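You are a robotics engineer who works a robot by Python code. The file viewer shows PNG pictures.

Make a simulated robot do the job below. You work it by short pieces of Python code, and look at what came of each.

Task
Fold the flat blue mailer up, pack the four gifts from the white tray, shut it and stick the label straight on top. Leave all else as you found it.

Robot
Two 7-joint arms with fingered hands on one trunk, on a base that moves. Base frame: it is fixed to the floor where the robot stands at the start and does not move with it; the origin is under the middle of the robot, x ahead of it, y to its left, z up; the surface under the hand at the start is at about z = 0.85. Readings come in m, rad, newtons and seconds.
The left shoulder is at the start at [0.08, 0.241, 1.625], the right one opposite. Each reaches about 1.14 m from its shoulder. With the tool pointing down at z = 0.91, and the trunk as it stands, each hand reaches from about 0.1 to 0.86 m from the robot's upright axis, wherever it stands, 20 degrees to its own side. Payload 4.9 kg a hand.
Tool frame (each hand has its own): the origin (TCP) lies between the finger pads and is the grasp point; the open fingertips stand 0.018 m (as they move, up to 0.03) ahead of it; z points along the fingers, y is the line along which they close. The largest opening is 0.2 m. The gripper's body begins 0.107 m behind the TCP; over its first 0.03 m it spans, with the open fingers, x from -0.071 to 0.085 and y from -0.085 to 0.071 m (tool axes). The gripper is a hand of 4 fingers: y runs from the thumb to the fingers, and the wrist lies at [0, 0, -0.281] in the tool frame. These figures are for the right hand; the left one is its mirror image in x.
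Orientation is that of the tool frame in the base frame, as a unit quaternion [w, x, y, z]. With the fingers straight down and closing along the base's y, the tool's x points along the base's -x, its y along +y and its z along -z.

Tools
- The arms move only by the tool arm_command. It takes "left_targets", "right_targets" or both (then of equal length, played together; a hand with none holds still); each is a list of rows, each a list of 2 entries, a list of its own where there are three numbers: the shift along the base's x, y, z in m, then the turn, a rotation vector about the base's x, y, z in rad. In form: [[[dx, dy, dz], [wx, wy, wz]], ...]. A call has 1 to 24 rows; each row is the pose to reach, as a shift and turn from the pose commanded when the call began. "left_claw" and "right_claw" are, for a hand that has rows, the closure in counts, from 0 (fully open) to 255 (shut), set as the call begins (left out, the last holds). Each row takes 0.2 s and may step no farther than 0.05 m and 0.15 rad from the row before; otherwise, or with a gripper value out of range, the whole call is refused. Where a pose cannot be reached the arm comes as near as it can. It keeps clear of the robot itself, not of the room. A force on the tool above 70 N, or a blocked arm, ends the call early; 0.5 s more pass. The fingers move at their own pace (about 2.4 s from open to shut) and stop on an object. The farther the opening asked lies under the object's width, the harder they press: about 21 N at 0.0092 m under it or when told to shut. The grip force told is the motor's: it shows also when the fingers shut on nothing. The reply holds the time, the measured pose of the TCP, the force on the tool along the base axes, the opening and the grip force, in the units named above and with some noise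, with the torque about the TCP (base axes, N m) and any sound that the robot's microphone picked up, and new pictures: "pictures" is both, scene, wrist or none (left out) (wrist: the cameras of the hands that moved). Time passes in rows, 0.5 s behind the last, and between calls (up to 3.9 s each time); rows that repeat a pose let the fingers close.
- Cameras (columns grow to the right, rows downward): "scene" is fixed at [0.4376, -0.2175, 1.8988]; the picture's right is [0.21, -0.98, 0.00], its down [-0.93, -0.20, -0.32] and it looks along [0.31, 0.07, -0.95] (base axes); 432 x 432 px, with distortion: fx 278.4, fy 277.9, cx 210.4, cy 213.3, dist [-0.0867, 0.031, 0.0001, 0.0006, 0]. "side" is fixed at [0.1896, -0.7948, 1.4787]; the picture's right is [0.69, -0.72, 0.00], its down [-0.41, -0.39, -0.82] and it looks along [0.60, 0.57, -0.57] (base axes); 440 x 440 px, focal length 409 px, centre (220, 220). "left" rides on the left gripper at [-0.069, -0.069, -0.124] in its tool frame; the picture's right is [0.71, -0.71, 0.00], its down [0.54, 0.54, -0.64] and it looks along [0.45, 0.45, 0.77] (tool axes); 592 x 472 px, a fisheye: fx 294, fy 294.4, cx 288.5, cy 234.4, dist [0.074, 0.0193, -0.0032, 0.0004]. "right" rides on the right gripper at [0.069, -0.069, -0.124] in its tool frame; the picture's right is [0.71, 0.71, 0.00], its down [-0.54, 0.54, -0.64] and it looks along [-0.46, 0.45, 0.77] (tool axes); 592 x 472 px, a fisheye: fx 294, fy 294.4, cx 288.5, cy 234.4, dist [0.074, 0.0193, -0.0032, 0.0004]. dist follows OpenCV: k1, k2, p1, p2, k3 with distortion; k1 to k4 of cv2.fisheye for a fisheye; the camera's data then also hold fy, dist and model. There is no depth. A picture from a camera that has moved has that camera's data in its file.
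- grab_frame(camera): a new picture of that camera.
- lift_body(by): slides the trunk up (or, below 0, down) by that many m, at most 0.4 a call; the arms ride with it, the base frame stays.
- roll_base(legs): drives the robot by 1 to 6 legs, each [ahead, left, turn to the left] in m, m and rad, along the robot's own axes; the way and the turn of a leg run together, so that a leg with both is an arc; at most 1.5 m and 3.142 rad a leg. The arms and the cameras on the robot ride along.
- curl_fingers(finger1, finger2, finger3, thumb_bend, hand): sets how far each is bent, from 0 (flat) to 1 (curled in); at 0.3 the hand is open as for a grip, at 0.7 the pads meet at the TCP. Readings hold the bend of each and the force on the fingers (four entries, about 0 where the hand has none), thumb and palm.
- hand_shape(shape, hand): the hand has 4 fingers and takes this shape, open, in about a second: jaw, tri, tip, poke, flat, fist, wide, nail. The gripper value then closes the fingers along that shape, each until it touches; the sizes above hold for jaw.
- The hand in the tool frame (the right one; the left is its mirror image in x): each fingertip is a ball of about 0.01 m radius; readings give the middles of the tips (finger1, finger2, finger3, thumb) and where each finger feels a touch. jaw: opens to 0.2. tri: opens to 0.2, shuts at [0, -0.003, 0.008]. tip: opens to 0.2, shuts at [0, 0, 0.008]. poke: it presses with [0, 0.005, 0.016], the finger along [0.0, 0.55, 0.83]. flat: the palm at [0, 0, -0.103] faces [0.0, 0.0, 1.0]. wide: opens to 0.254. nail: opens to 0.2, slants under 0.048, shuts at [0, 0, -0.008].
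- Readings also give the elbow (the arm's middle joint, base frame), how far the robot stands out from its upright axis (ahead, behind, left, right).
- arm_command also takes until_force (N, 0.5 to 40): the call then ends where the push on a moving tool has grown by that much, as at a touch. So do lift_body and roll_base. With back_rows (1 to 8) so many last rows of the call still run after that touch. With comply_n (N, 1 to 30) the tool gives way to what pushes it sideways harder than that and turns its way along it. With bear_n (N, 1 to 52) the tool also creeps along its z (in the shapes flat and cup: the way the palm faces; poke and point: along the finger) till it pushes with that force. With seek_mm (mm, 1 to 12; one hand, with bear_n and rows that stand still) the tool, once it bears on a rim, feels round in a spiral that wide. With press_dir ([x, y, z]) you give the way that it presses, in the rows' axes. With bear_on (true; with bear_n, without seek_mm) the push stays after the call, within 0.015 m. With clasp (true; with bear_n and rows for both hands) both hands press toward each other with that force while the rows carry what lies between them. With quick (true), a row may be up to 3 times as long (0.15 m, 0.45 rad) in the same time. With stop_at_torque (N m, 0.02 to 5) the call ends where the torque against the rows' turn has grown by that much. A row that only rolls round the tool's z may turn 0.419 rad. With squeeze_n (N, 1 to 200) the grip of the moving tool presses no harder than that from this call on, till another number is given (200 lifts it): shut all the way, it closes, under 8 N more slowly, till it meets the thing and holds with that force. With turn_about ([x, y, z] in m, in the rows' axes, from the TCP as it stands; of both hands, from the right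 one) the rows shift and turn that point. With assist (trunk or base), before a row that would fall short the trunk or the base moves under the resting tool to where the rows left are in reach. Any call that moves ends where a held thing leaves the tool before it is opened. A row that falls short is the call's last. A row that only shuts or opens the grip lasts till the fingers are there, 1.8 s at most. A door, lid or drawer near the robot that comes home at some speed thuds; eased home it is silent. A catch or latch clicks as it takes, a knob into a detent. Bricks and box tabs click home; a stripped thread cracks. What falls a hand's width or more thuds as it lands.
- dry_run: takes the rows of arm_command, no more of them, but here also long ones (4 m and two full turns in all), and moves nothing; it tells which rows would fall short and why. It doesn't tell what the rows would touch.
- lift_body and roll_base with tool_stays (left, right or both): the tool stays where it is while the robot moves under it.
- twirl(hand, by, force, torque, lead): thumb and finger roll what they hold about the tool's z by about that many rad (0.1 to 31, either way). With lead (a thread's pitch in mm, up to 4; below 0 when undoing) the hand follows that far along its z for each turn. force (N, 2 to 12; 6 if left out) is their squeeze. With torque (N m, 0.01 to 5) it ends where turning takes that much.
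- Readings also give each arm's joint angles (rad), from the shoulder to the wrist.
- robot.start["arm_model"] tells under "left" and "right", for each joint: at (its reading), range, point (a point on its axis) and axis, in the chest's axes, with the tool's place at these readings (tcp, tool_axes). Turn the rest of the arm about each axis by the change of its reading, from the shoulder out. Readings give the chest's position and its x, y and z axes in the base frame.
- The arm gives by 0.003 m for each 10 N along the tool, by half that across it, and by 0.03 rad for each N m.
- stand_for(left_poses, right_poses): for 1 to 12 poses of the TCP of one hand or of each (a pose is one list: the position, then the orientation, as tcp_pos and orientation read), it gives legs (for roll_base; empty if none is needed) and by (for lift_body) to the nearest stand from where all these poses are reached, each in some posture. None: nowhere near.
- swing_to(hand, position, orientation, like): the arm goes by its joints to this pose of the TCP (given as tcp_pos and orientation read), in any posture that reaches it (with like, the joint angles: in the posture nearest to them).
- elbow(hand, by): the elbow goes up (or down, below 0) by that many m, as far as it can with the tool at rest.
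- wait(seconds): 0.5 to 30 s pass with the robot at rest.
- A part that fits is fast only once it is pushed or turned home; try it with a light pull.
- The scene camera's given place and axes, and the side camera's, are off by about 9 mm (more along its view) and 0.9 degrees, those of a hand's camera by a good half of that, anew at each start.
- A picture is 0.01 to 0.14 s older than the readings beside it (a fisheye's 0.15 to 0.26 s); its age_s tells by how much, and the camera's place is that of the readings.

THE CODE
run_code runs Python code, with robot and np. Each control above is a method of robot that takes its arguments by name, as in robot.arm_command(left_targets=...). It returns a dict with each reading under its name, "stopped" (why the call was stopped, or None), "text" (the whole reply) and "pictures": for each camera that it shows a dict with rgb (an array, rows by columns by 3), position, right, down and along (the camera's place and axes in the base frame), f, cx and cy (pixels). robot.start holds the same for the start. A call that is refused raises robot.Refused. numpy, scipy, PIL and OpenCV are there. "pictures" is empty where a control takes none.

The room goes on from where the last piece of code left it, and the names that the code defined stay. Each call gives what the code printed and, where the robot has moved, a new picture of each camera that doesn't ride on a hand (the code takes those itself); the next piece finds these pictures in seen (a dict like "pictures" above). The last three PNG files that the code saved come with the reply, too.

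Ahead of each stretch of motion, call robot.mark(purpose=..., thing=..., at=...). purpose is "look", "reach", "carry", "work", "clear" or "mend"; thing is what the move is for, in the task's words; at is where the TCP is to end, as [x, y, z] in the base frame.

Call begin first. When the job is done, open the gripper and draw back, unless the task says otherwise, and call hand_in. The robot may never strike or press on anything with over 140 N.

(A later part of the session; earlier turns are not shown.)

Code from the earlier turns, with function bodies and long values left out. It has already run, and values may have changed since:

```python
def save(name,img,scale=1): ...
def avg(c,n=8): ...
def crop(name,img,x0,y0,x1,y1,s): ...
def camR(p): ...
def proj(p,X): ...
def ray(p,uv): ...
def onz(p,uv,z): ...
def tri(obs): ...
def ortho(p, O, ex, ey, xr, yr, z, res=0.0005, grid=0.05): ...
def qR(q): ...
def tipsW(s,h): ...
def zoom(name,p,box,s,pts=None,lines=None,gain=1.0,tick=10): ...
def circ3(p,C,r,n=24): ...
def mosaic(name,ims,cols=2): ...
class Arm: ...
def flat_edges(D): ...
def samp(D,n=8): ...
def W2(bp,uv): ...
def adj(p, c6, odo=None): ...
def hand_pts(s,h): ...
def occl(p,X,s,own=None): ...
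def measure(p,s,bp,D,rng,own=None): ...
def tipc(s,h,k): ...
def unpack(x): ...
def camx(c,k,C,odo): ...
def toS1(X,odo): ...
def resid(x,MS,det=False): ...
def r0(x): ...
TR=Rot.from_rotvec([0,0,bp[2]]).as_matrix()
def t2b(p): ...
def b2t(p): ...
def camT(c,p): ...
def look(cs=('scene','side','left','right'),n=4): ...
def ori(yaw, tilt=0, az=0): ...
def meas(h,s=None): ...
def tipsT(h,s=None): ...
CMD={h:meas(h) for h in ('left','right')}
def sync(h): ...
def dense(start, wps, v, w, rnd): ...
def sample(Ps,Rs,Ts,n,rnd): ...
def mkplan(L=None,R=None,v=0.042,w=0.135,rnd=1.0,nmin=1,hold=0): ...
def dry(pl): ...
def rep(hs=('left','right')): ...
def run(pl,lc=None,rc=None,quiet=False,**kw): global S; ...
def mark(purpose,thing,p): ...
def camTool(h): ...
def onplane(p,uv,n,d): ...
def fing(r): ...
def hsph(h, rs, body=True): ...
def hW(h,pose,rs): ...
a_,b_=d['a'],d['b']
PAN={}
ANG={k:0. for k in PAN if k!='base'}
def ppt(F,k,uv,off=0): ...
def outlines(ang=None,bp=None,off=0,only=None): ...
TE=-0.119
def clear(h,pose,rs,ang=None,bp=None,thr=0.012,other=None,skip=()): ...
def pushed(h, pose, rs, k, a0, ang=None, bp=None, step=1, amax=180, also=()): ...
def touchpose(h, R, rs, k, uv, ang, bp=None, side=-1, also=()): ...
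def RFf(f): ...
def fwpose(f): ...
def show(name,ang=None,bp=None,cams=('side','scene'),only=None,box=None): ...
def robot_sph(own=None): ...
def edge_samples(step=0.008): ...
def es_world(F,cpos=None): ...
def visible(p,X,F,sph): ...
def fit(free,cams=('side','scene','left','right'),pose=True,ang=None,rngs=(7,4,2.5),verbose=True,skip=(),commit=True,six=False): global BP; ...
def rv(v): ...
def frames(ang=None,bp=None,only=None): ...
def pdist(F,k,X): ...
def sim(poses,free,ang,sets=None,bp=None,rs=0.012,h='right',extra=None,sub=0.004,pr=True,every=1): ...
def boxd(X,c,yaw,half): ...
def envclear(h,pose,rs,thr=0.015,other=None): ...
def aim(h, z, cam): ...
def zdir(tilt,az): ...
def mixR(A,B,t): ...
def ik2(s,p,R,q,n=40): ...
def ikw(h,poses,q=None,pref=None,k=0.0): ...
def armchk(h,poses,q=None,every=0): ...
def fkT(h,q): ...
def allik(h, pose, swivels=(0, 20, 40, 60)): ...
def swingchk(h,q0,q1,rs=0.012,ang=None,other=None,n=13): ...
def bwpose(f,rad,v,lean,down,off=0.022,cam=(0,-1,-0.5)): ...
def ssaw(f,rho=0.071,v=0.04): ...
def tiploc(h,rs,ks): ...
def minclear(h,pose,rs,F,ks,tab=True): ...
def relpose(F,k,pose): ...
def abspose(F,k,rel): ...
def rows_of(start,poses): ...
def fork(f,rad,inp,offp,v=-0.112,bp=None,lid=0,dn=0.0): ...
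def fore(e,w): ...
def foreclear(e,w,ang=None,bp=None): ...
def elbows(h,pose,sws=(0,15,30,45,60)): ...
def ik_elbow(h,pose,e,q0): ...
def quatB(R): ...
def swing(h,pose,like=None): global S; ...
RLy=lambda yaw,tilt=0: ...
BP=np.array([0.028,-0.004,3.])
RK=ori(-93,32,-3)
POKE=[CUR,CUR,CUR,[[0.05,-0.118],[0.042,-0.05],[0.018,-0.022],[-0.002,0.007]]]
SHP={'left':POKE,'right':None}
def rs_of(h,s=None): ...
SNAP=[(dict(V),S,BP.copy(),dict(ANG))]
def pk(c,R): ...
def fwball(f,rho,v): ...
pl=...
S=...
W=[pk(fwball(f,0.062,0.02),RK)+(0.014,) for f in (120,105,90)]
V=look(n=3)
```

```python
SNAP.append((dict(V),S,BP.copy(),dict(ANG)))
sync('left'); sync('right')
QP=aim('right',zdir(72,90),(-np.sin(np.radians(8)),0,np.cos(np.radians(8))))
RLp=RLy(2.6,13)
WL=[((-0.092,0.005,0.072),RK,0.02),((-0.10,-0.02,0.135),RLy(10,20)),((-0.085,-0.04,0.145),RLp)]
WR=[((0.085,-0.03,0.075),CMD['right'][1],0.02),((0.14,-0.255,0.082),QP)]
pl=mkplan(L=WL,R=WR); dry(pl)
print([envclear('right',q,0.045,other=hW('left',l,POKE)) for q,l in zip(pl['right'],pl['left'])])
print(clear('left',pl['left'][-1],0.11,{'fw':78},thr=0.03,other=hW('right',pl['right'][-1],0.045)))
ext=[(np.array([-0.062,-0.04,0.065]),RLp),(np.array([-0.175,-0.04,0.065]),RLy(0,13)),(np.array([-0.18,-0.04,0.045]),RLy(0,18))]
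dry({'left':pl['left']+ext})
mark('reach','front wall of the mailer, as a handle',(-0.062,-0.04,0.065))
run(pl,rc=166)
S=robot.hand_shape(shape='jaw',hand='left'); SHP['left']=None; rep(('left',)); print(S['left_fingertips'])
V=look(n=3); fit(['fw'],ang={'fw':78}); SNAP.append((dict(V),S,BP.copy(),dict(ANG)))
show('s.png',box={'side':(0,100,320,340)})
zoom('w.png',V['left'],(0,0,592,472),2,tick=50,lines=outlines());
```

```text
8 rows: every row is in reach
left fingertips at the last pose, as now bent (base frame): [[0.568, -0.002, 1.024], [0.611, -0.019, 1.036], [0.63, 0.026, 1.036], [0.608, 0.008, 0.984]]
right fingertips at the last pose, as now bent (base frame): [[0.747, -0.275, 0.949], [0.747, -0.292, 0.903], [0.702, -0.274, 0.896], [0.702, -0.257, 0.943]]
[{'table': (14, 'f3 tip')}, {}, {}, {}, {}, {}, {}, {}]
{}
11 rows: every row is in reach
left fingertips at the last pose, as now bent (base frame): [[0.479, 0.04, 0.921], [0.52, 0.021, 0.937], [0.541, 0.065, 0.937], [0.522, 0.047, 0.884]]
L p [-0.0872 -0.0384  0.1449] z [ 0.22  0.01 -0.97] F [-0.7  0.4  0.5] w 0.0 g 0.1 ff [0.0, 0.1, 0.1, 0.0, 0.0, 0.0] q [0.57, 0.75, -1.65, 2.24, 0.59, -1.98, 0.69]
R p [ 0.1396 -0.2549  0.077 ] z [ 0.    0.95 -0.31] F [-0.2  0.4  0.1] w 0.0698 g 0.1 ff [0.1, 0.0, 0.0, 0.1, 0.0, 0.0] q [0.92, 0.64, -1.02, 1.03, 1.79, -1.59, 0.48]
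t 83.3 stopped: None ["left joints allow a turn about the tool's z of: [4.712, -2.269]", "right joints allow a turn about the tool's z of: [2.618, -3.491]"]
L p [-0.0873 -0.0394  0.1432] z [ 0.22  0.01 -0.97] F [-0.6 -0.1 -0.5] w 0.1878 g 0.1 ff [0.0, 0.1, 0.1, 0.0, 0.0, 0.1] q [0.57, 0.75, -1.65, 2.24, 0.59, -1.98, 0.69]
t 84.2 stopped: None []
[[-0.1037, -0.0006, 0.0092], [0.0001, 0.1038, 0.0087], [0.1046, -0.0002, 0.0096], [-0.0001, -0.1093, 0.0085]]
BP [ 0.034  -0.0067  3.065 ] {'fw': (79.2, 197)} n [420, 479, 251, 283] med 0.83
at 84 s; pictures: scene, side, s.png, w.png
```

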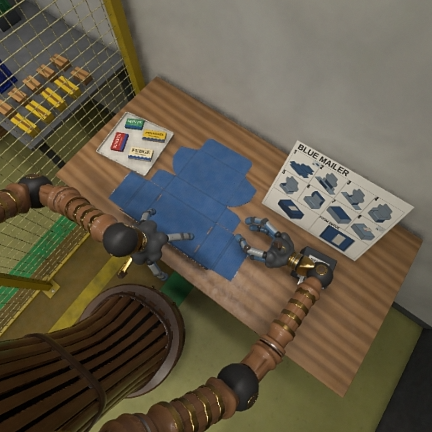

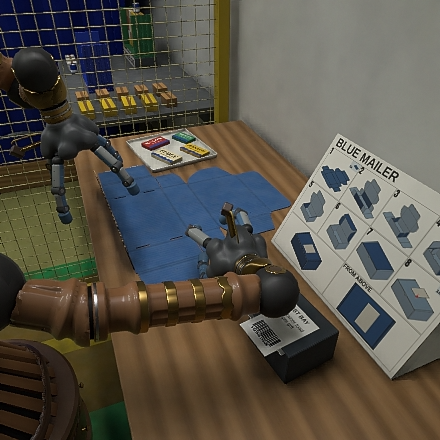

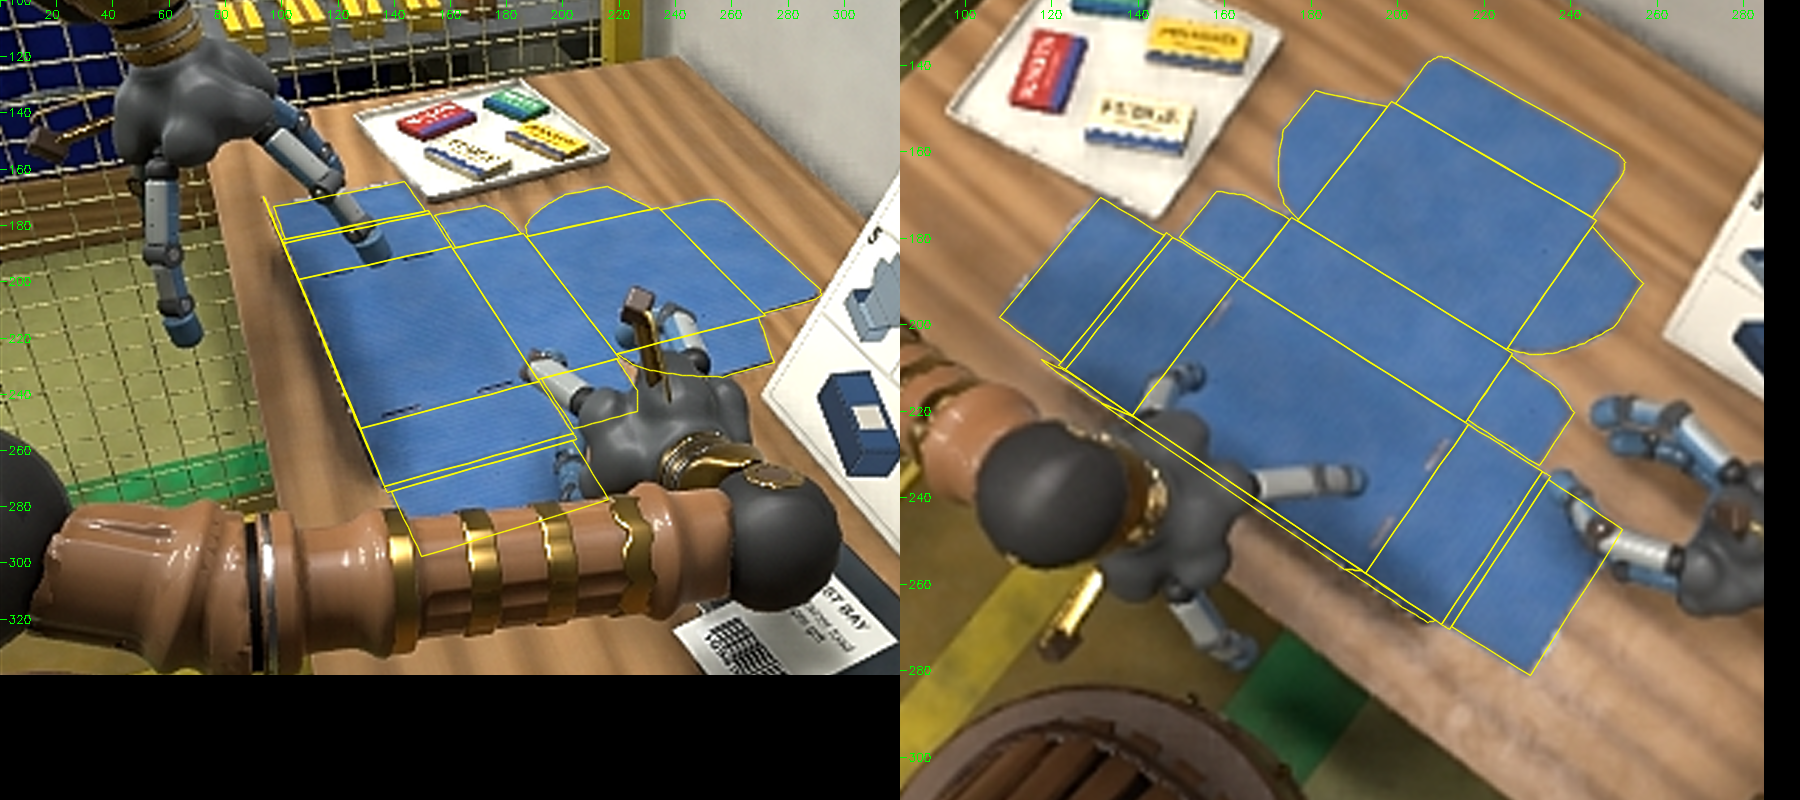

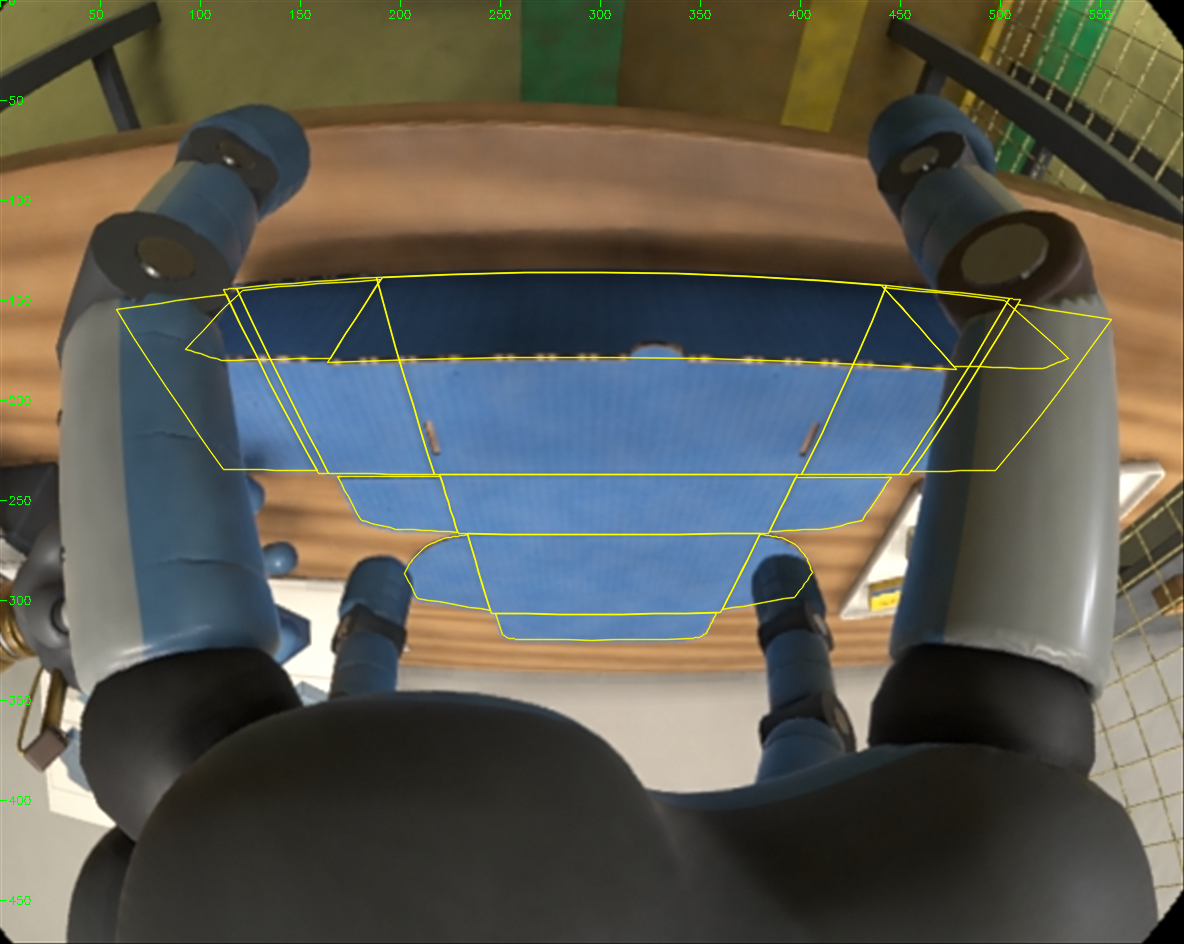

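```python
import inspect
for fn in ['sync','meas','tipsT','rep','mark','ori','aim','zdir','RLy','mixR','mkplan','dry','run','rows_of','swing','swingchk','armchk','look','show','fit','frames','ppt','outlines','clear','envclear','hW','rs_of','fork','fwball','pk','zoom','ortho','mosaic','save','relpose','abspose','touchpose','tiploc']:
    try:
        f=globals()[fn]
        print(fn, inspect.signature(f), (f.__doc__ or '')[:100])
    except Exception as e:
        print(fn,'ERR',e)
print(PAN)
print(ANG, BP)
```

```text
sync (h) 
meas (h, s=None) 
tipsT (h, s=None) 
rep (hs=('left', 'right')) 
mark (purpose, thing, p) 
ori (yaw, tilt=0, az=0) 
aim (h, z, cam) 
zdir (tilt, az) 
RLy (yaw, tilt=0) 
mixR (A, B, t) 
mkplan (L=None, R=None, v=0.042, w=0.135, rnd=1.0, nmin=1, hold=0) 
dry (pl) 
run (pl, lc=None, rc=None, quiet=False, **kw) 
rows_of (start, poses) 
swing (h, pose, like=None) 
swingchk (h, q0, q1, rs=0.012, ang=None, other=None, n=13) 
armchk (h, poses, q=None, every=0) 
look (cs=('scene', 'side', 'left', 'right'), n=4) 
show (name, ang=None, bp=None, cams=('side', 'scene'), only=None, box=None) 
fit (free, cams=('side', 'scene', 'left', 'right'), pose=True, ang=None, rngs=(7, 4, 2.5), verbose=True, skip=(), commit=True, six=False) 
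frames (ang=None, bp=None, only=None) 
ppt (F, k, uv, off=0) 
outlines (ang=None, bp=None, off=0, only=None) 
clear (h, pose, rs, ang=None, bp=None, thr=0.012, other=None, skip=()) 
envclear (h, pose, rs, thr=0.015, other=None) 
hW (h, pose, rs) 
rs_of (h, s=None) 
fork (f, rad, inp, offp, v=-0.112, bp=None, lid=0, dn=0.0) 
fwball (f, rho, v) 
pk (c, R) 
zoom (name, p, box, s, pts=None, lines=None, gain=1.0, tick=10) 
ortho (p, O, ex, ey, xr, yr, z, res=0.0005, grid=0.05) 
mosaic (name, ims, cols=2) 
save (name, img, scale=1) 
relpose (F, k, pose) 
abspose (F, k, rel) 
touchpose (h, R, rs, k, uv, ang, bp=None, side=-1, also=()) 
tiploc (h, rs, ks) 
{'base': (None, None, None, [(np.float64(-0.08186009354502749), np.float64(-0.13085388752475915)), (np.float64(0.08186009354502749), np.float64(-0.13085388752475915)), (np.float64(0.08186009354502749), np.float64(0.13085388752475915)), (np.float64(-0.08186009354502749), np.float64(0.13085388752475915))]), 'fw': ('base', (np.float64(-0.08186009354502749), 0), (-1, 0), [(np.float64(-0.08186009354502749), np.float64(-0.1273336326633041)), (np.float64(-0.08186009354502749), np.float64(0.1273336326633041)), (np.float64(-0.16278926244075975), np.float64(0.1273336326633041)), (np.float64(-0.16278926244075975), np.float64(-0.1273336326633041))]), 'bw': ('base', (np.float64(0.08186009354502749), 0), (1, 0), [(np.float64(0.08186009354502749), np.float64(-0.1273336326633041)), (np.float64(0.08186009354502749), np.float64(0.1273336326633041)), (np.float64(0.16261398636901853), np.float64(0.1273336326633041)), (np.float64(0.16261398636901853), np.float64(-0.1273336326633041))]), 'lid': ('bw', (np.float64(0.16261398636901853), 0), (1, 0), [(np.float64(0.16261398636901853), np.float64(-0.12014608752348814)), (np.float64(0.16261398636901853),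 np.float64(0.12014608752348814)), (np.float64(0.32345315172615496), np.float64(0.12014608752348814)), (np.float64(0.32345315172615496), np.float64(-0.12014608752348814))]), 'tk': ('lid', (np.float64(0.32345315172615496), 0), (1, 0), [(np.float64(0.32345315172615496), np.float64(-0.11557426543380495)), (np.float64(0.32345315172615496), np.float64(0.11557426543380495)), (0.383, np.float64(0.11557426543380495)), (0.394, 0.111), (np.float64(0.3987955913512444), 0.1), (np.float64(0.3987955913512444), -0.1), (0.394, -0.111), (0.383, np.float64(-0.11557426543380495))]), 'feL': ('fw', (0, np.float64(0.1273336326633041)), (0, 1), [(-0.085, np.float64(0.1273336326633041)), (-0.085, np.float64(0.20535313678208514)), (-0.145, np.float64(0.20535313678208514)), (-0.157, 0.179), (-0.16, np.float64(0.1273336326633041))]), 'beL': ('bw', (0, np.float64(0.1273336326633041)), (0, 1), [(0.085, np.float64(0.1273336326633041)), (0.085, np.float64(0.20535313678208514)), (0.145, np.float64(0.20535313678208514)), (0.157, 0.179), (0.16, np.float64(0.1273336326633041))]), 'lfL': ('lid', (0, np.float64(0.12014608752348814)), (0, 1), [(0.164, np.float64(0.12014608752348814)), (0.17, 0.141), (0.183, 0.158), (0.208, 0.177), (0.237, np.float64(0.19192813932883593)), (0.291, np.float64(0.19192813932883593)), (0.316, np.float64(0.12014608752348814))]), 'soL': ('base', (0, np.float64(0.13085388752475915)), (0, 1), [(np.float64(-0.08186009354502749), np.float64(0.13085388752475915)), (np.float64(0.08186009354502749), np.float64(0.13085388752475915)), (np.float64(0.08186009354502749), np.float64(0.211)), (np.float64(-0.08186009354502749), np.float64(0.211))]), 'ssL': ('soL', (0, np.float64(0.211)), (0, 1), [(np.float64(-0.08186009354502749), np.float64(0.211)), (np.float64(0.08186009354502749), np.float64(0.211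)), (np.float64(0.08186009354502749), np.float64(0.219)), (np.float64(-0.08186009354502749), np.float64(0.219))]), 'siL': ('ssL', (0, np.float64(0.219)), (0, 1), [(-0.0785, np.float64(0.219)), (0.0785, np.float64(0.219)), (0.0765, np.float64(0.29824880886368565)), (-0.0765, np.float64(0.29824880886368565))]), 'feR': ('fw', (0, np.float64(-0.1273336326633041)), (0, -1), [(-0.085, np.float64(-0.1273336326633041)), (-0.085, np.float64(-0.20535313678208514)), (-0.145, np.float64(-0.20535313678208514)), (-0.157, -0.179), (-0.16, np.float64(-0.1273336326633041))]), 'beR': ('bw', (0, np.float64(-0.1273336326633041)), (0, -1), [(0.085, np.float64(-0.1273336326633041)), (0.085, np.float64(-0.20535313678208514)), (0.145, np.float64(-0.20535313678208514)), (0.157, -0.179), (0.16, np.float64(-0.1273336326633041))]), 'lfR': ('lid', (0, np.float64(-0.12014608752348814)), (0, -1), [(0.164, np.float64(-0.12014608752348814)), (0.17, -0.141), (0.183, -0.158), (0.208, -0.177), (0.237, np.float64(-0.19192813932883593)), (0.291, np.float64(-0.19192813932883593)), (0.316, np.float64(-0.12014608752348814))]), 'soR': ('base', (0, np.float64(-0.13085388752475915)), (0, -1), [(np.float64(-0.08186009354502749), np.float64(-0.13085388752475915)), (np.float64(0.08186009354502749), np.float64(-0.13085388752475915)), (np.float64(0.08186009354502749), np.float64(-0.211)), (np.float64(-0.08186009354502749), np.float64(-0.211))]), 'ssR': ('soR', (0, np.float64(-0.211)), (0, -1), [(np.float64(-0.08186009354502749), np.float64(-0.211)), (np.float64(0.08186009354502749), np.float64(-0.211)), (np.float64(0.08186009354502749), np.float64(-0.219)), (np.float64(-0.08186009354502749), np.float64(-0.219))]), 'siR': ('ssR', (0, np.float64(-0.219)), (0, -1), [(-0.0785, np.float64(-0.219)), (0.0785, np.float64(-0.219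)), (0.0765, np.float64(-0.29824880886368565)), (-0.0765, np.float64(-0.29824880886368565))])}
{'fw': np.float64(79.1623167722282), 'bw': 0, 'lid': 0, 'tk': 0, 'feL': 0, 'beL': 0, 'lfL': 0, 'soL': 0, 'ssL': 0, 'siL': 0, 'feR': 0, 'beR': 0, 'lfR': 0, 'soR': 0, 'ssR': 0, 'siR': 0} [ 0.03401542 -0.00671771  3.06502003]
at 84 s; pictures: none, as the robot has not moved
```

```python
import types,dis
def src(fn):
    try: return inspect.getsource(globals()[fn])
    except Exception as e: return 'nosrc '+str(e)
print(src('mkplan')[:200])
V=look()
print(V.keys(), V['scene'].keys())
show('now',cams=('side','scene'))
mosaic('hands',[V['left']['rgb'],V['right']['rgb']])
rep()
```

```text
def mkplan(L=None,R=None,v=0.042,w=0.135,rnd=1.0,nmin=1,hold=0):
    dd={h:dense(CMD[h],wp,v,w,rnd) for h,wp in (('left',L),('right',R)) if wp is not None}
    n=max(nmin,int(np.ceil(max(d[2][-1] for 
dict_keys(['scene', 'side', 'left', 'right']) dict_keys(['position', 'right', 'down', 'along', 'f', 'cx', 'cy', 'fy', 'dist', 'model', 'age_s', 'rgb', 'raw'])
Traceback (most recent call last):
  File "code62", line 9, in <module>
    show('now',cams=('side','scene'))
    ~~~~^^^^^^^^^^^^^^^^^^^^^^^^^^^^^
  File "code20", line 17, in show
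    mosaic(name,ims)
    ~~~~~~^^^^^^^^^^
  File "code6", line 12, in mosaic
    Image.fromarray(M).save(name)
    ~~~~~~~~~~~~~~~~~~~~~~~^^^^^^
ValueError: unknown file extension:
at 84 s; pictures: none, as the robot has not moved
```

```python
show('now.png',cams=('side','scene'))
mosaic('hands.png',[V['left']['rgb'],V['right']['rgb']])
rep()
```

```text
L p [-0.0873 -0.0394  0.1432] z [ 0.22  0.01 -0.97] F [-0.6 -0.1 -0.5] w 0.1878 g 0.1 ff [0.0, 0.1, 0.1, 0.0, 0.0, 0.1] q [0.57, 0.75, -1.65, 2.24, 0.59, -1.98, 0.69]
R p [ 0.1411 -0.255   0.0759] z [ 0.    0.95 -0.31] F [ 0.5 -0.9  0. ] w 0.0698 g 0.0 ff [0.0, 0.0, 0.0, 0.0, 0.0, 0.1] q [0.92, 0.64, -1.02, 1.03, 1.8, -1.59, 0.48]
t 84.2 stopped: None []
at 84 s; pictures: now.png, hands.png
```

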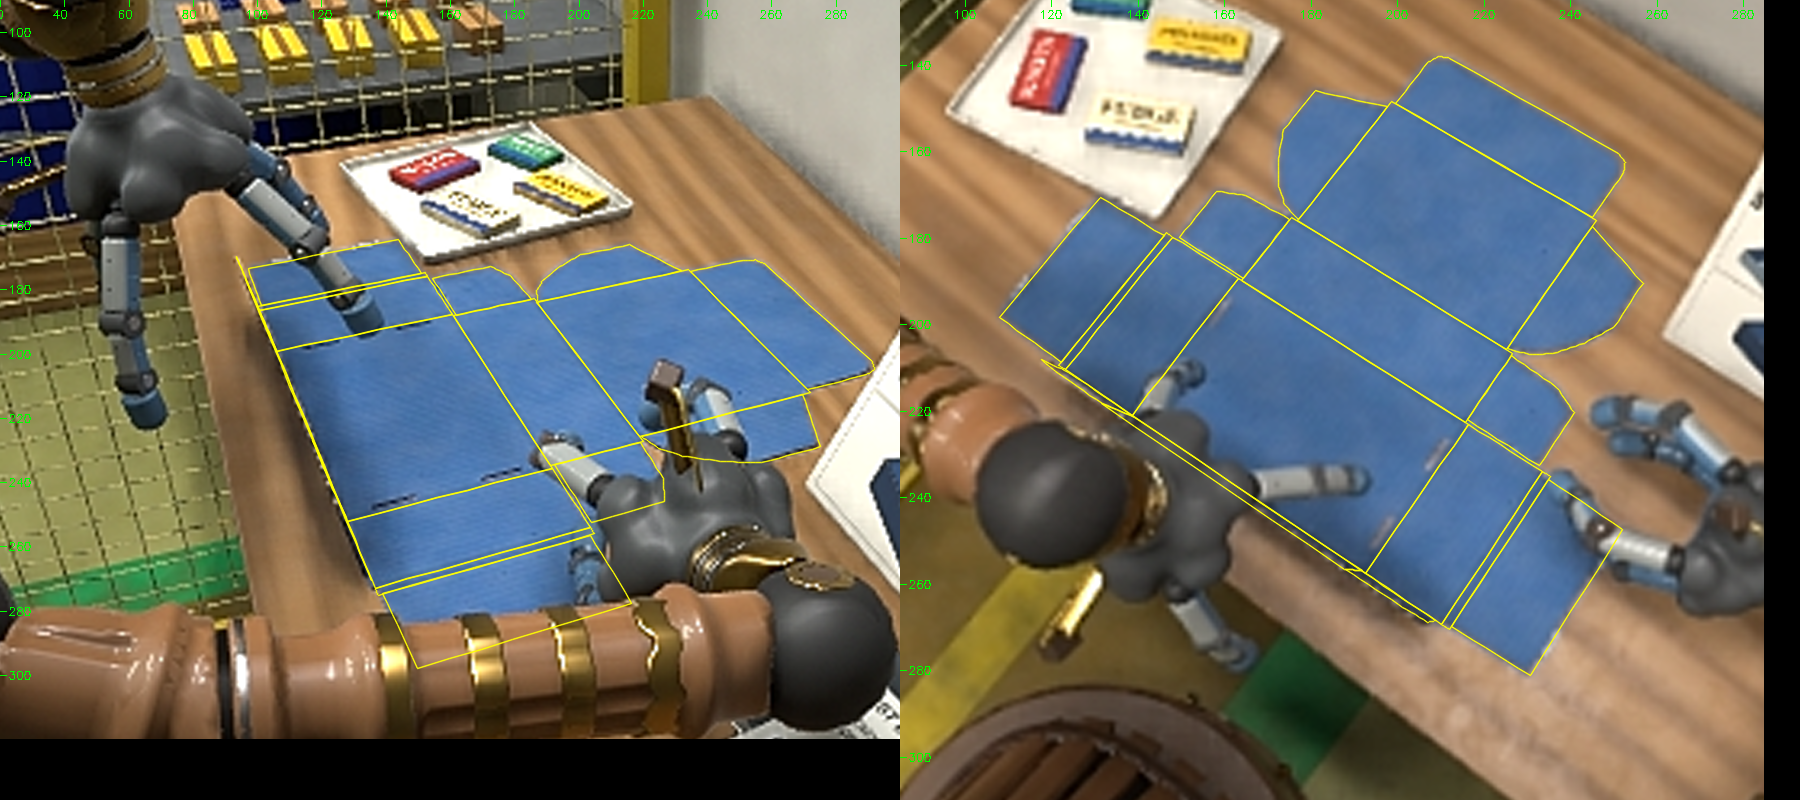

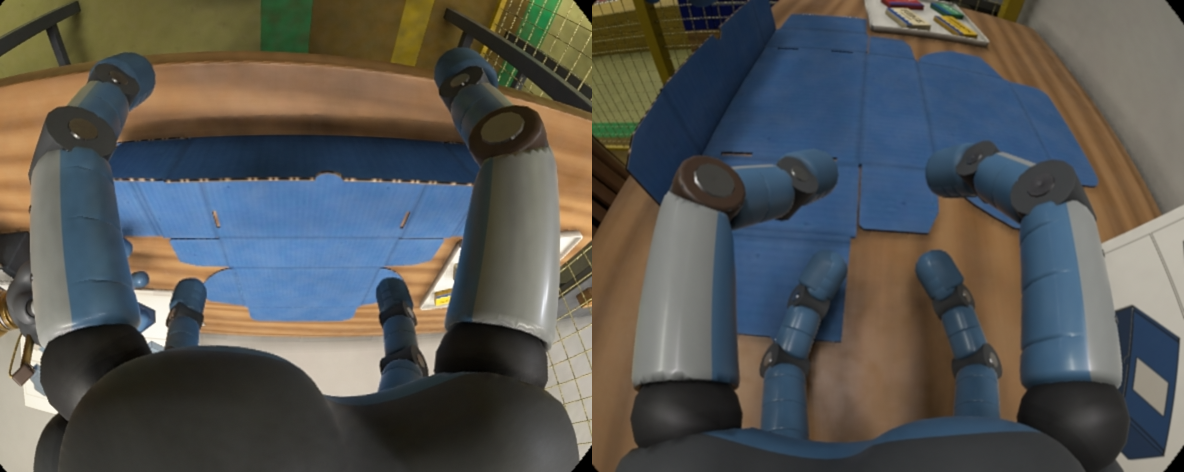

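```python
sync('left'); sync('right')
F=frames()
pt=ppt(F,'fw',(-b_-0.055,-0.035))
Rp=RLy(3.0,11)
p0=pt-0.008*Rp[:,2]
print(pt,p0)
pl=mkplan(L=[(p0,Rp)],v=0.025,hold=8)
dry(pl)
for r in (0.11,0.06,0.03): print(r,clear('left',(p0,Rp),[r]*4),envclear('left',(p0,Rp),[r]*4,other=hW('right',CMD['right'],rs_of('right'))))
```

```text
[-0.05618286 -0.04659758  0.05551901] [-0.05770724 -0.04667747  0.06337203]
12 rows: every row is in reach
left fingertips at the last pose, as now bent (base frame): [[0.532, -0.055, 0.89], [0.674, -0.112, 0.92], [0.731, 0.032, 0.919], [0.59, 0.089, 0.889]]
0.11 {} {}
0.06 {} {}
0.03 {'fw': (8, 'th tip')} {}
at 84 s; pictures: scene, side
```

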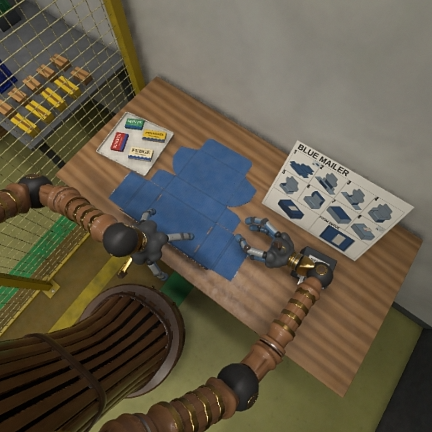

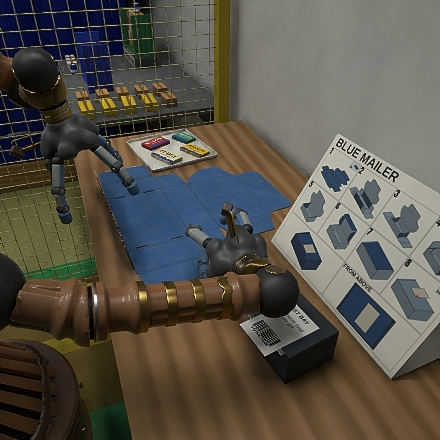

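```python
mark('reach','blue mailer front wall',p0)
run(pl,lc=255,squeeze_n=12)
print(tipsT('left').round(4)); print(S['left_fingertips'])
V=look(n=2); show('now.png',cams=('side','scene')); mosaic('hands.png',[V['left']['rgb'],V['right']['rgb']])
```

```text
L p [-0.0579 -0.0484  0.0658] z [ 0.19  0.   -0.98] F [0.1 0.2 0.7] w 0.1274 g 0.1 ff [0.1, 0.0, 0.1, 0.0, 0.0, 0.0] q [0.57, 0.83, -1.77, 2.05, 0.63, -1.74, 0.7]
t 87.5 stopped: None ["left joints allow a turn about the tool's z of: [4.538, -2.967]"]
[[-0.1025 -0.1006  0.0488]
 [-0.0013 -0.0994  0.0681]
 [-0.0119  0.0012  0.0661]
 [-0.1119  0.0026  0.0472]]
[[-0.0703, 0.0003, 0.008], [-0.0002, 0.0758, 0.0082], [0.0671, 0.0003, 0.0086], [-0.0002, -0.0761, 0.0083]]
at 88 s; pictures: scene, side, now.png, hands.png
```

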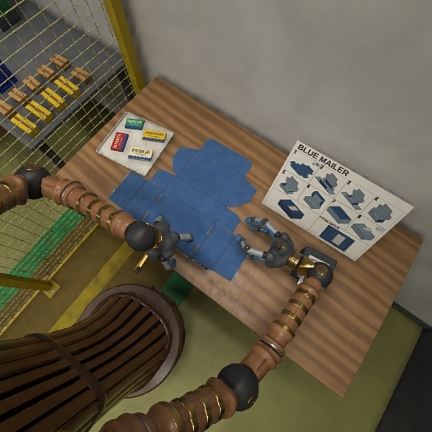

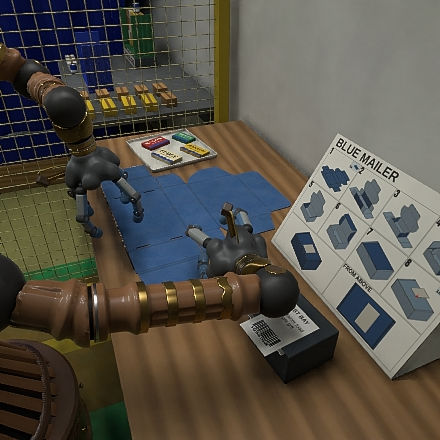

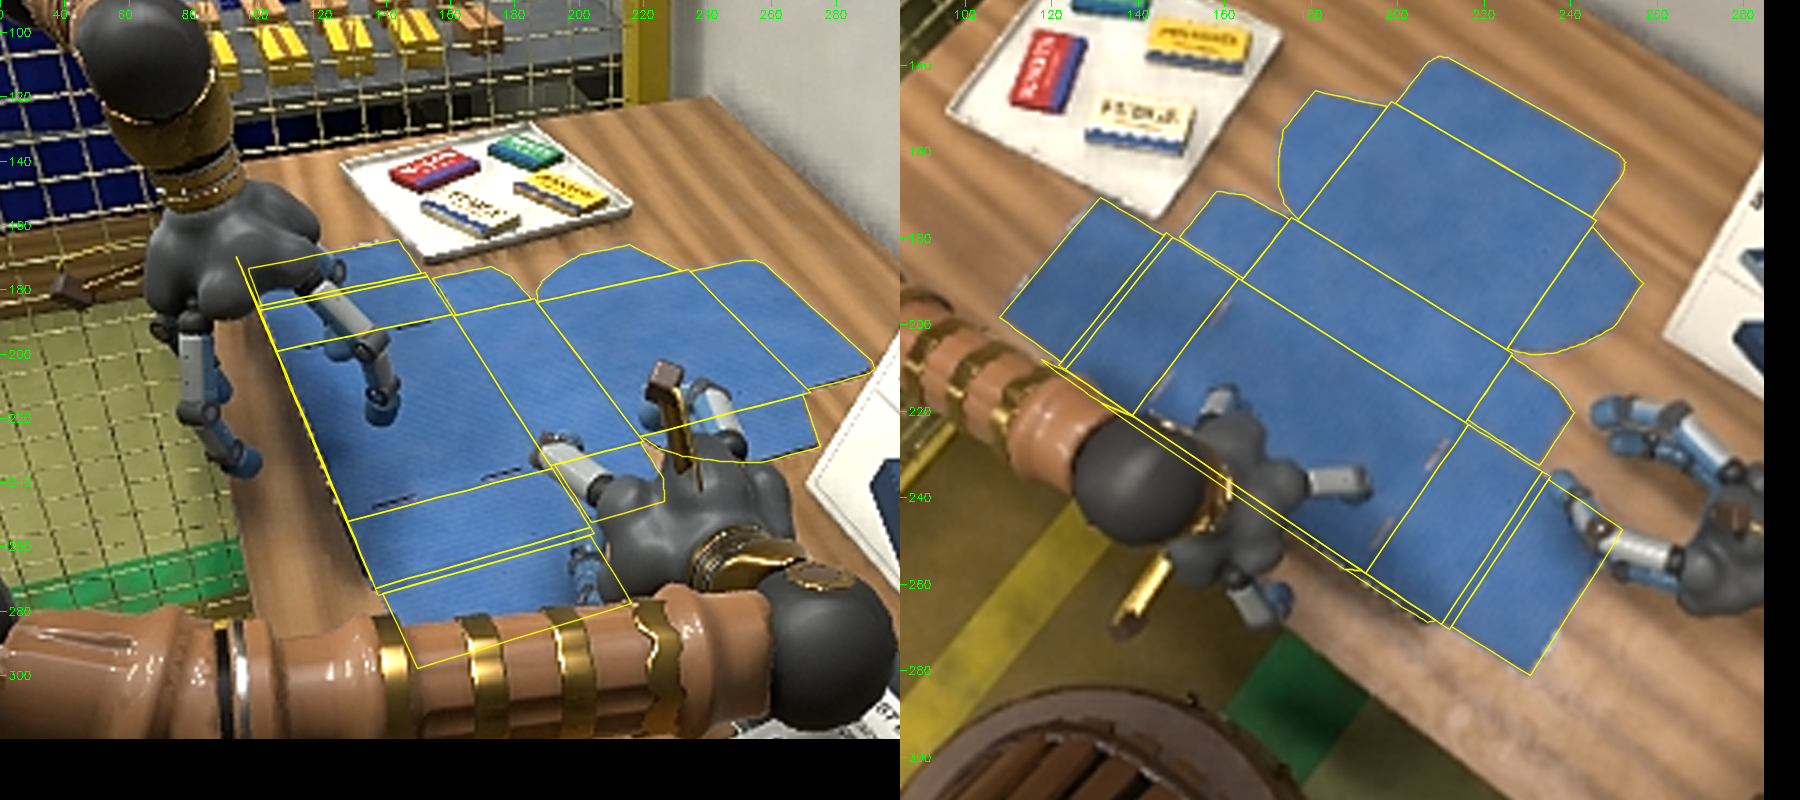

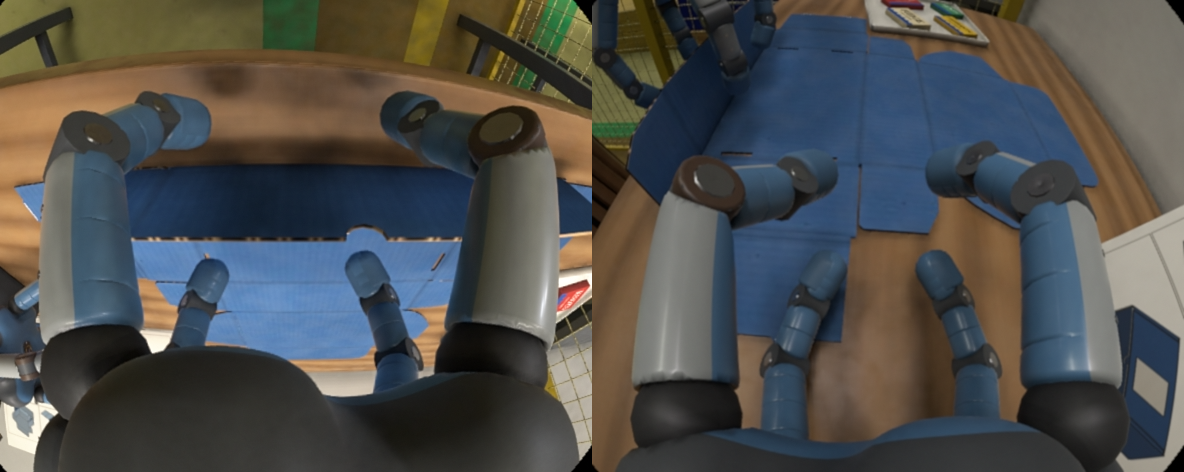

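```python
S=robot.wait(seconds=0.5); rep(('left',)); print(S['left_fingertips'])
```

```text
L p [-0.0579 -0.0484  0.0658] z [ 0.19  0.   -0.98] F [-0.6 -1.7  0.4] w 0.0361 g 0.0 ff [0.0, 0.0, 0.1, 0.0, 0.0, 0.0] q [0.57, 0.83, -1.77, 2.05, 0.63, -1.74, 0.7]
t 90.4 stopped: None []
[[-0.0279, -0.0003, 0.0089], [0.0004, 0.0289, 0.0088], [0.0245, -0.0004, 0.0094], [0.0005, -0.0306, 0.0074]]
at 90 s; pictures: scene, side
```

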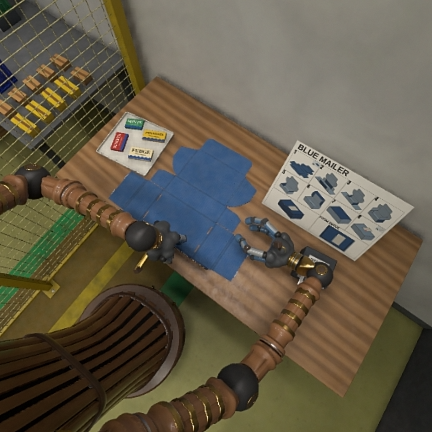

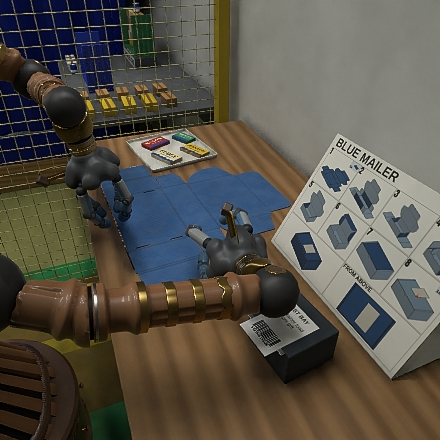

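```python
g=robot.grab_frame(camera='left'); print(g.keys()); print(g['text'][:1500])
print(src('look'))
```

```text
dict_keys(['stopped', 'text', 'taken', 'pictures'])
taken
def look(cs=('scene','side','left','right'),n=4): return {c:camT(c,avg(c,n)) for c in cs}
at 91 s; pictures: none, as the robot has not moved
```

```python
V=look(n=2); mosaic('hands.png',[V['left']['rgb'],V['right']['rgb']])
fit(['fw'],commit=True)
print(BP,ANG['fw'])
```

```text
BP [ 0.0341 -0.0067  3.1717] {'fw': (77.8, 124)} n [381, 439, 149, 268] med 0.90
[ 0.03408382 -0.00672306  3.17168834] 77.80631761254355
at 91 s; pictures: hands.png
```

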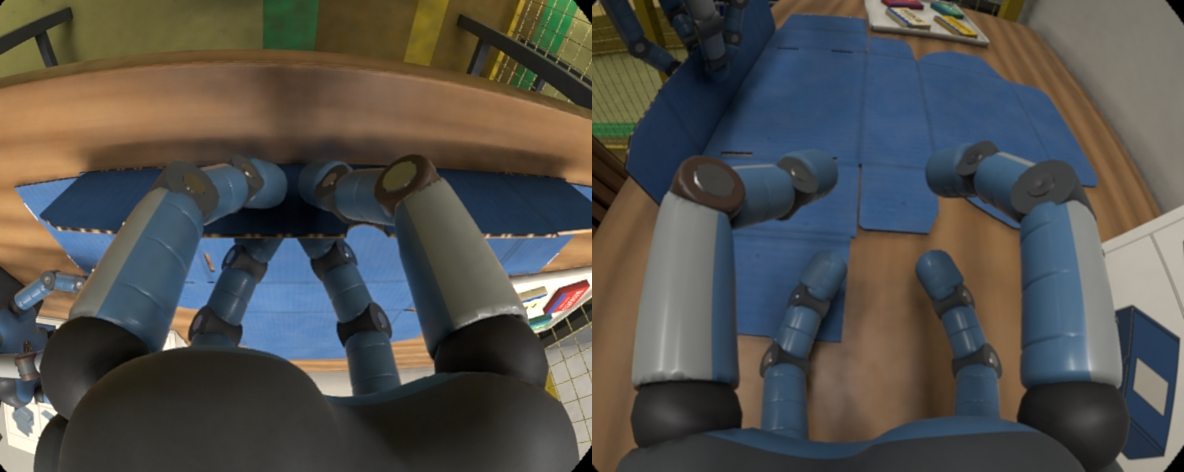

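```python
F=frames(); relL=relpose(F,'fw',CMD['left'])
print(relL[0])
def seesaw(d,th,v0=-0.005,yaw=0):
    t=np.radians(th); s=b_-d   # base centre lies s behind the edge
    return np.array([TE+s*np.cos(t),v0,yaw,s*np.sin(t),0,-th])
bpA=np.array([TE-0.046+b_,-0.005,0]); bpB=seesaw(0.046,17)
Fa=frames(bp=bpA); Fb=frames({'fw':72},bp=bpB)
print(ppt(Fb,'lid',(0.24,-0.115)),ppt(Fb,'base',(-b_,0)))
pA=abspose(Fa,'fw',relL); pB=abspose(Fb,'fw',relL)
print(pA[0],pB[0],pB[1][:,2])
Rq=RLy(0,19)
tip=pB[0]+0.008*pB[1][:,2]; pB2=(tip-0.008*Rq[:,2],Rq)
pl=mkplan(L=[(pA[0]+[0.01,0,0.0005],RLy(0,12),0.02),(pB2[0],Rq,0.008)],hold=1)
dry(pl); armchk('left',pl['left'],every=3)
print(clear('right',CMD['right'],rs_of('right'),bp=bpB,thr=0.04))
```

```text
[-0.14487105 -0.03481459  0.00133821]
[ 0.14480632 -0.12        0.08215369] [-0.16299002 -0.005      -0.0119491 ]
[-0.17700097 -0.03981459  0.06337203] [-0.19803542 -0.03981459  0.04043402] [ 5.56386449e-01 -5.71763404e-04 -8.30923457e-01]
12 rows: every row is in reach
left fingertips at the last pose, as now bent (base frame): [[0.495, 0.046, 0.878], [0.514, 0.038, 0.885], [0.522, 0.056, 0.884], [0.504, 0.068, 0.879]]
left forearm-trunk 0.268 ik err 0.0000 last q [ 0.65  0.79 -2.16  2.29  0.3  -1.8   0.94] elbow [-0.22  0.37  0.27] max|v| 0.37 min elbow w 0.27
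   [ 0.59  0.82 -1.81  2.08  0.61 -1.74  0.71] [-0.19  0.36  0.29] [-0.13 -0.05  0.34] 0.0
   [ 0.63  0.8  -1.91  2.19  0.55 -1.78  0.78] [-0.21  0.37  0.28] [-0.19 -0.04  0.34] 0.0
   [ 0.66  0.79 -2.03  2.27  0.47 -1.8   0.85] [-0.22  0.37  0.28] [-0.24 -0.04  0.33] 0.0
   [ 0.65  0.79 -2.13  2.28  0.35 -1.8   0.91] [-0.22  0.37  0.27] [-0.28 -0.04  0.31] 0.0
{'lfR': (30, 'f1 tip'), 'table': (21, 'f3 prox')}
at 91 s; pictures: scene, side
```

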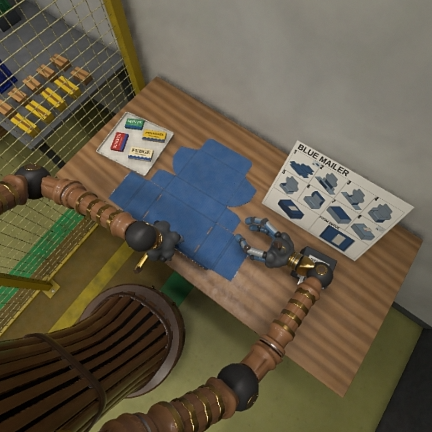

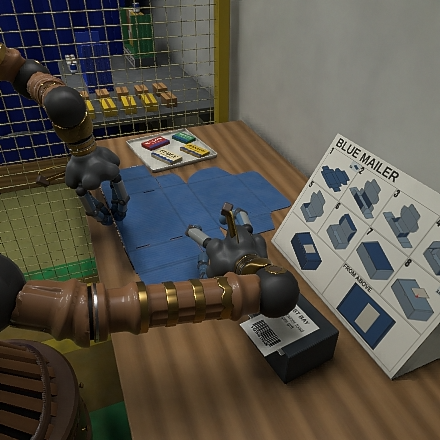

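```python
Rq=RLy(0,23)
pB2=(tip-0.008*Rq[:,2]+[0,0,0.001],Rq)
pl=mkplan(L=[(pA[0]+[0.01,0,0.0005],RLy(0,13),0.018),(pB2[0],Rq,0.007)],hold=1)
armchk('left',pl['left'])
mark('work','blue mailer: tip the lid end up over the table edge',pB2[0])
run(pl)
V=look(n=2); BP=seesaw(0.046,16); ANG['fw']=72
show('now.png',cams=('side','scene')); mosaic('hands.png',[V['left']['rgb'],V['right']['rgb']])
```

```text
left forearm-trunk 0.250 ik err 0.0000 last q [ 0.63  0.79 -2.21  2.3   0.22 -1.81  0.98] elbow [-0.22  0.36  0.27] max|v| 0.37 min elbow w 0.27
L p [-0.1955 -0.0406  0.044 ] z [ 0.4  -0.   -0.92] F [-0.2 -0.5  3.3] w 0.0058 g 11.9 ff [12.7, 14.3, 20.5, 0.0, 11.8, 0.0] q [0.63, 0.79, -2.21, 2.31, 0.21, -1.82, 0.97]
t 94.1 stopped: None ["left joints allow a turn about the tool's z of: [5.061, -2.618]"]
at 94 s; pictures: scene, side, now.png, hands.png
```

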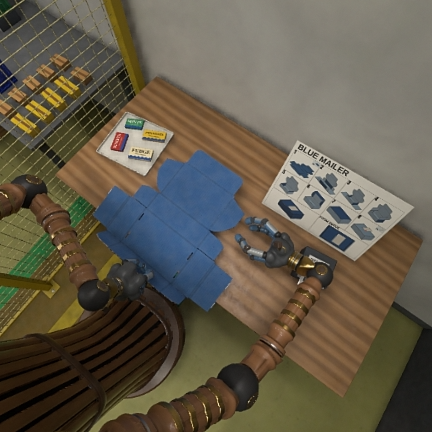

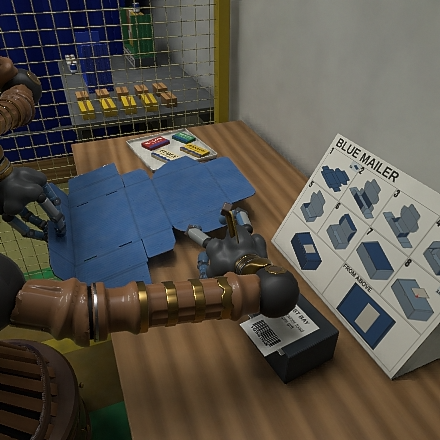

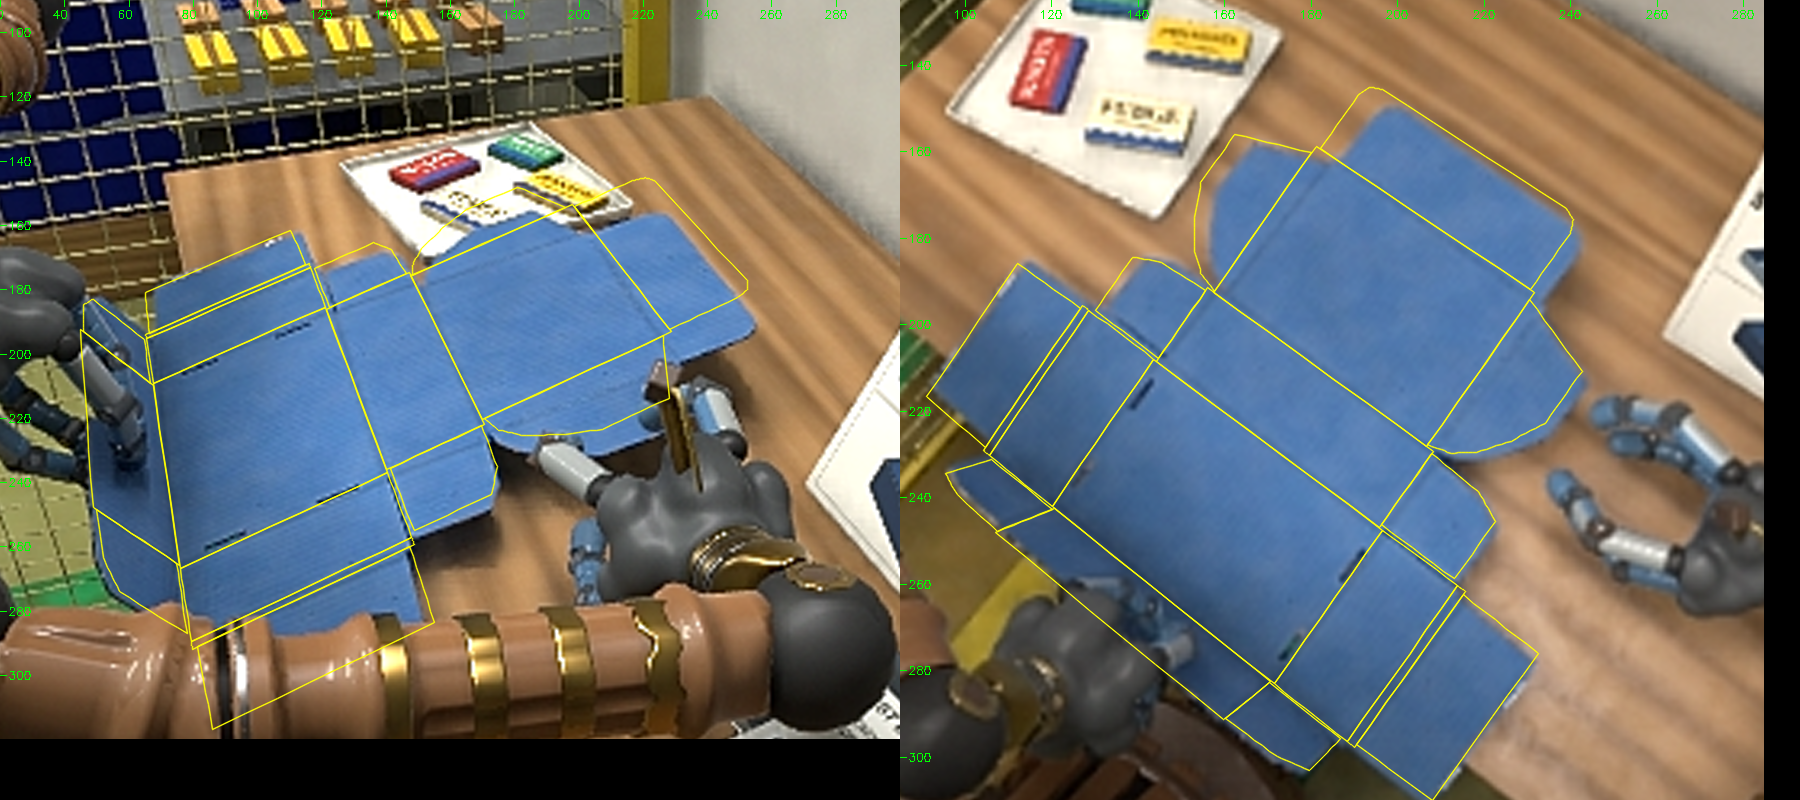

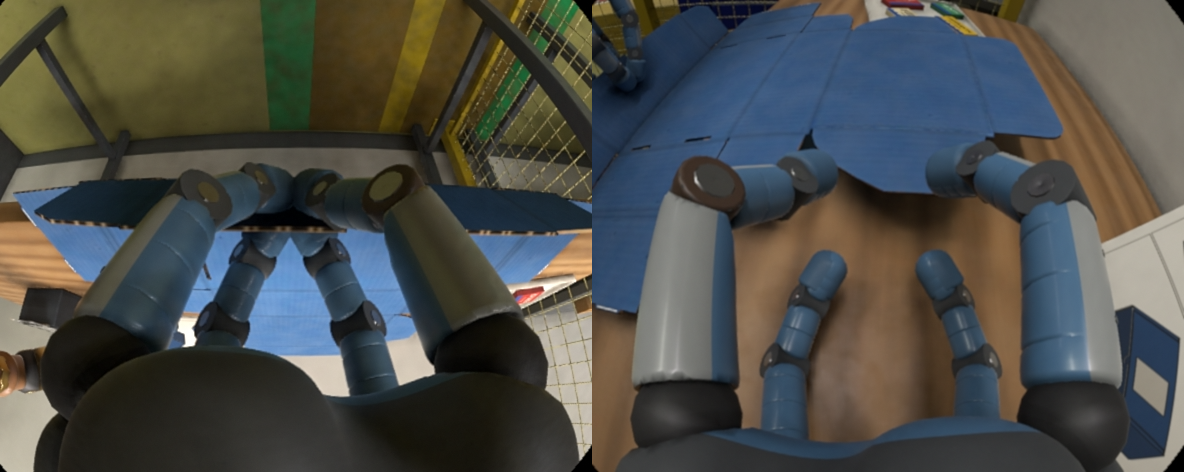

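```python
ANG['bw']=-4; ANG['lid']=-2
fit(['fw','bw','lid','tk','lfR','lfL'],six=True,rngs=(10,7,4,2.5))
show('now.png',cams=('side','scene','right'))
F=frames()
for uv in [(0.2,-0.12),(0.24,-0.12),(0.3,-0.12)]: print(uv,ppt(F,'lid',uv).round(4))
for uv in [(0.237,-0.192),(0.291,-0.192),(0.208,-0.177)]: print(uv,ppt(F,'lfR',uv).round(4))
print(ppt(F,'base',(-b_,0)), ppt(F,'base',(b_,0)))
print(tipsT('right').round(4))
```

```text
BP [-8.20000e-02 -7.00000e-03 -1.52300e+00  5.50000e-03  3.95900e-01
 -1.30406e+01] {'fw': (68.7, 126), 'bw': (1.0, 53), 'lid': (-0.8, 57), 'tk': (-10.2, 193), 'lfR': (-2.5, 55), 'lfL': (-2.8, 112)} n [384, 547, 173, 266] med 0.84
(0.2, -0.12) [ 0.1093 -0.1323  0.0527]
(0.24, -0.12) [ 0.1482 -0.1333  0.0619]
(0.3, -0.12) [ 0.2066 -0.1349  0.0756]
(0.237, -0.192) [ 0.1442 -0.2052  0.0576]
(0.291, -0.192) [ 0.1967 -0.2066  0.07  ]
(0.208, -0.177) [ 0.1162 -0.1894  0.0517]
[-0.16175646 -0.00478869 -0.01148715] [-0.00231831 -0.00915593  0.02545472]
[[ 0.1674 -0.2365  0.1082]
 [ 0.1762 -0.2561  0.0481]
 [ 0.1136 -0.2583  0.0394]
 [ 0.1059 -0.2388  0.0989]]
at 94 s; pictures: now.png
```

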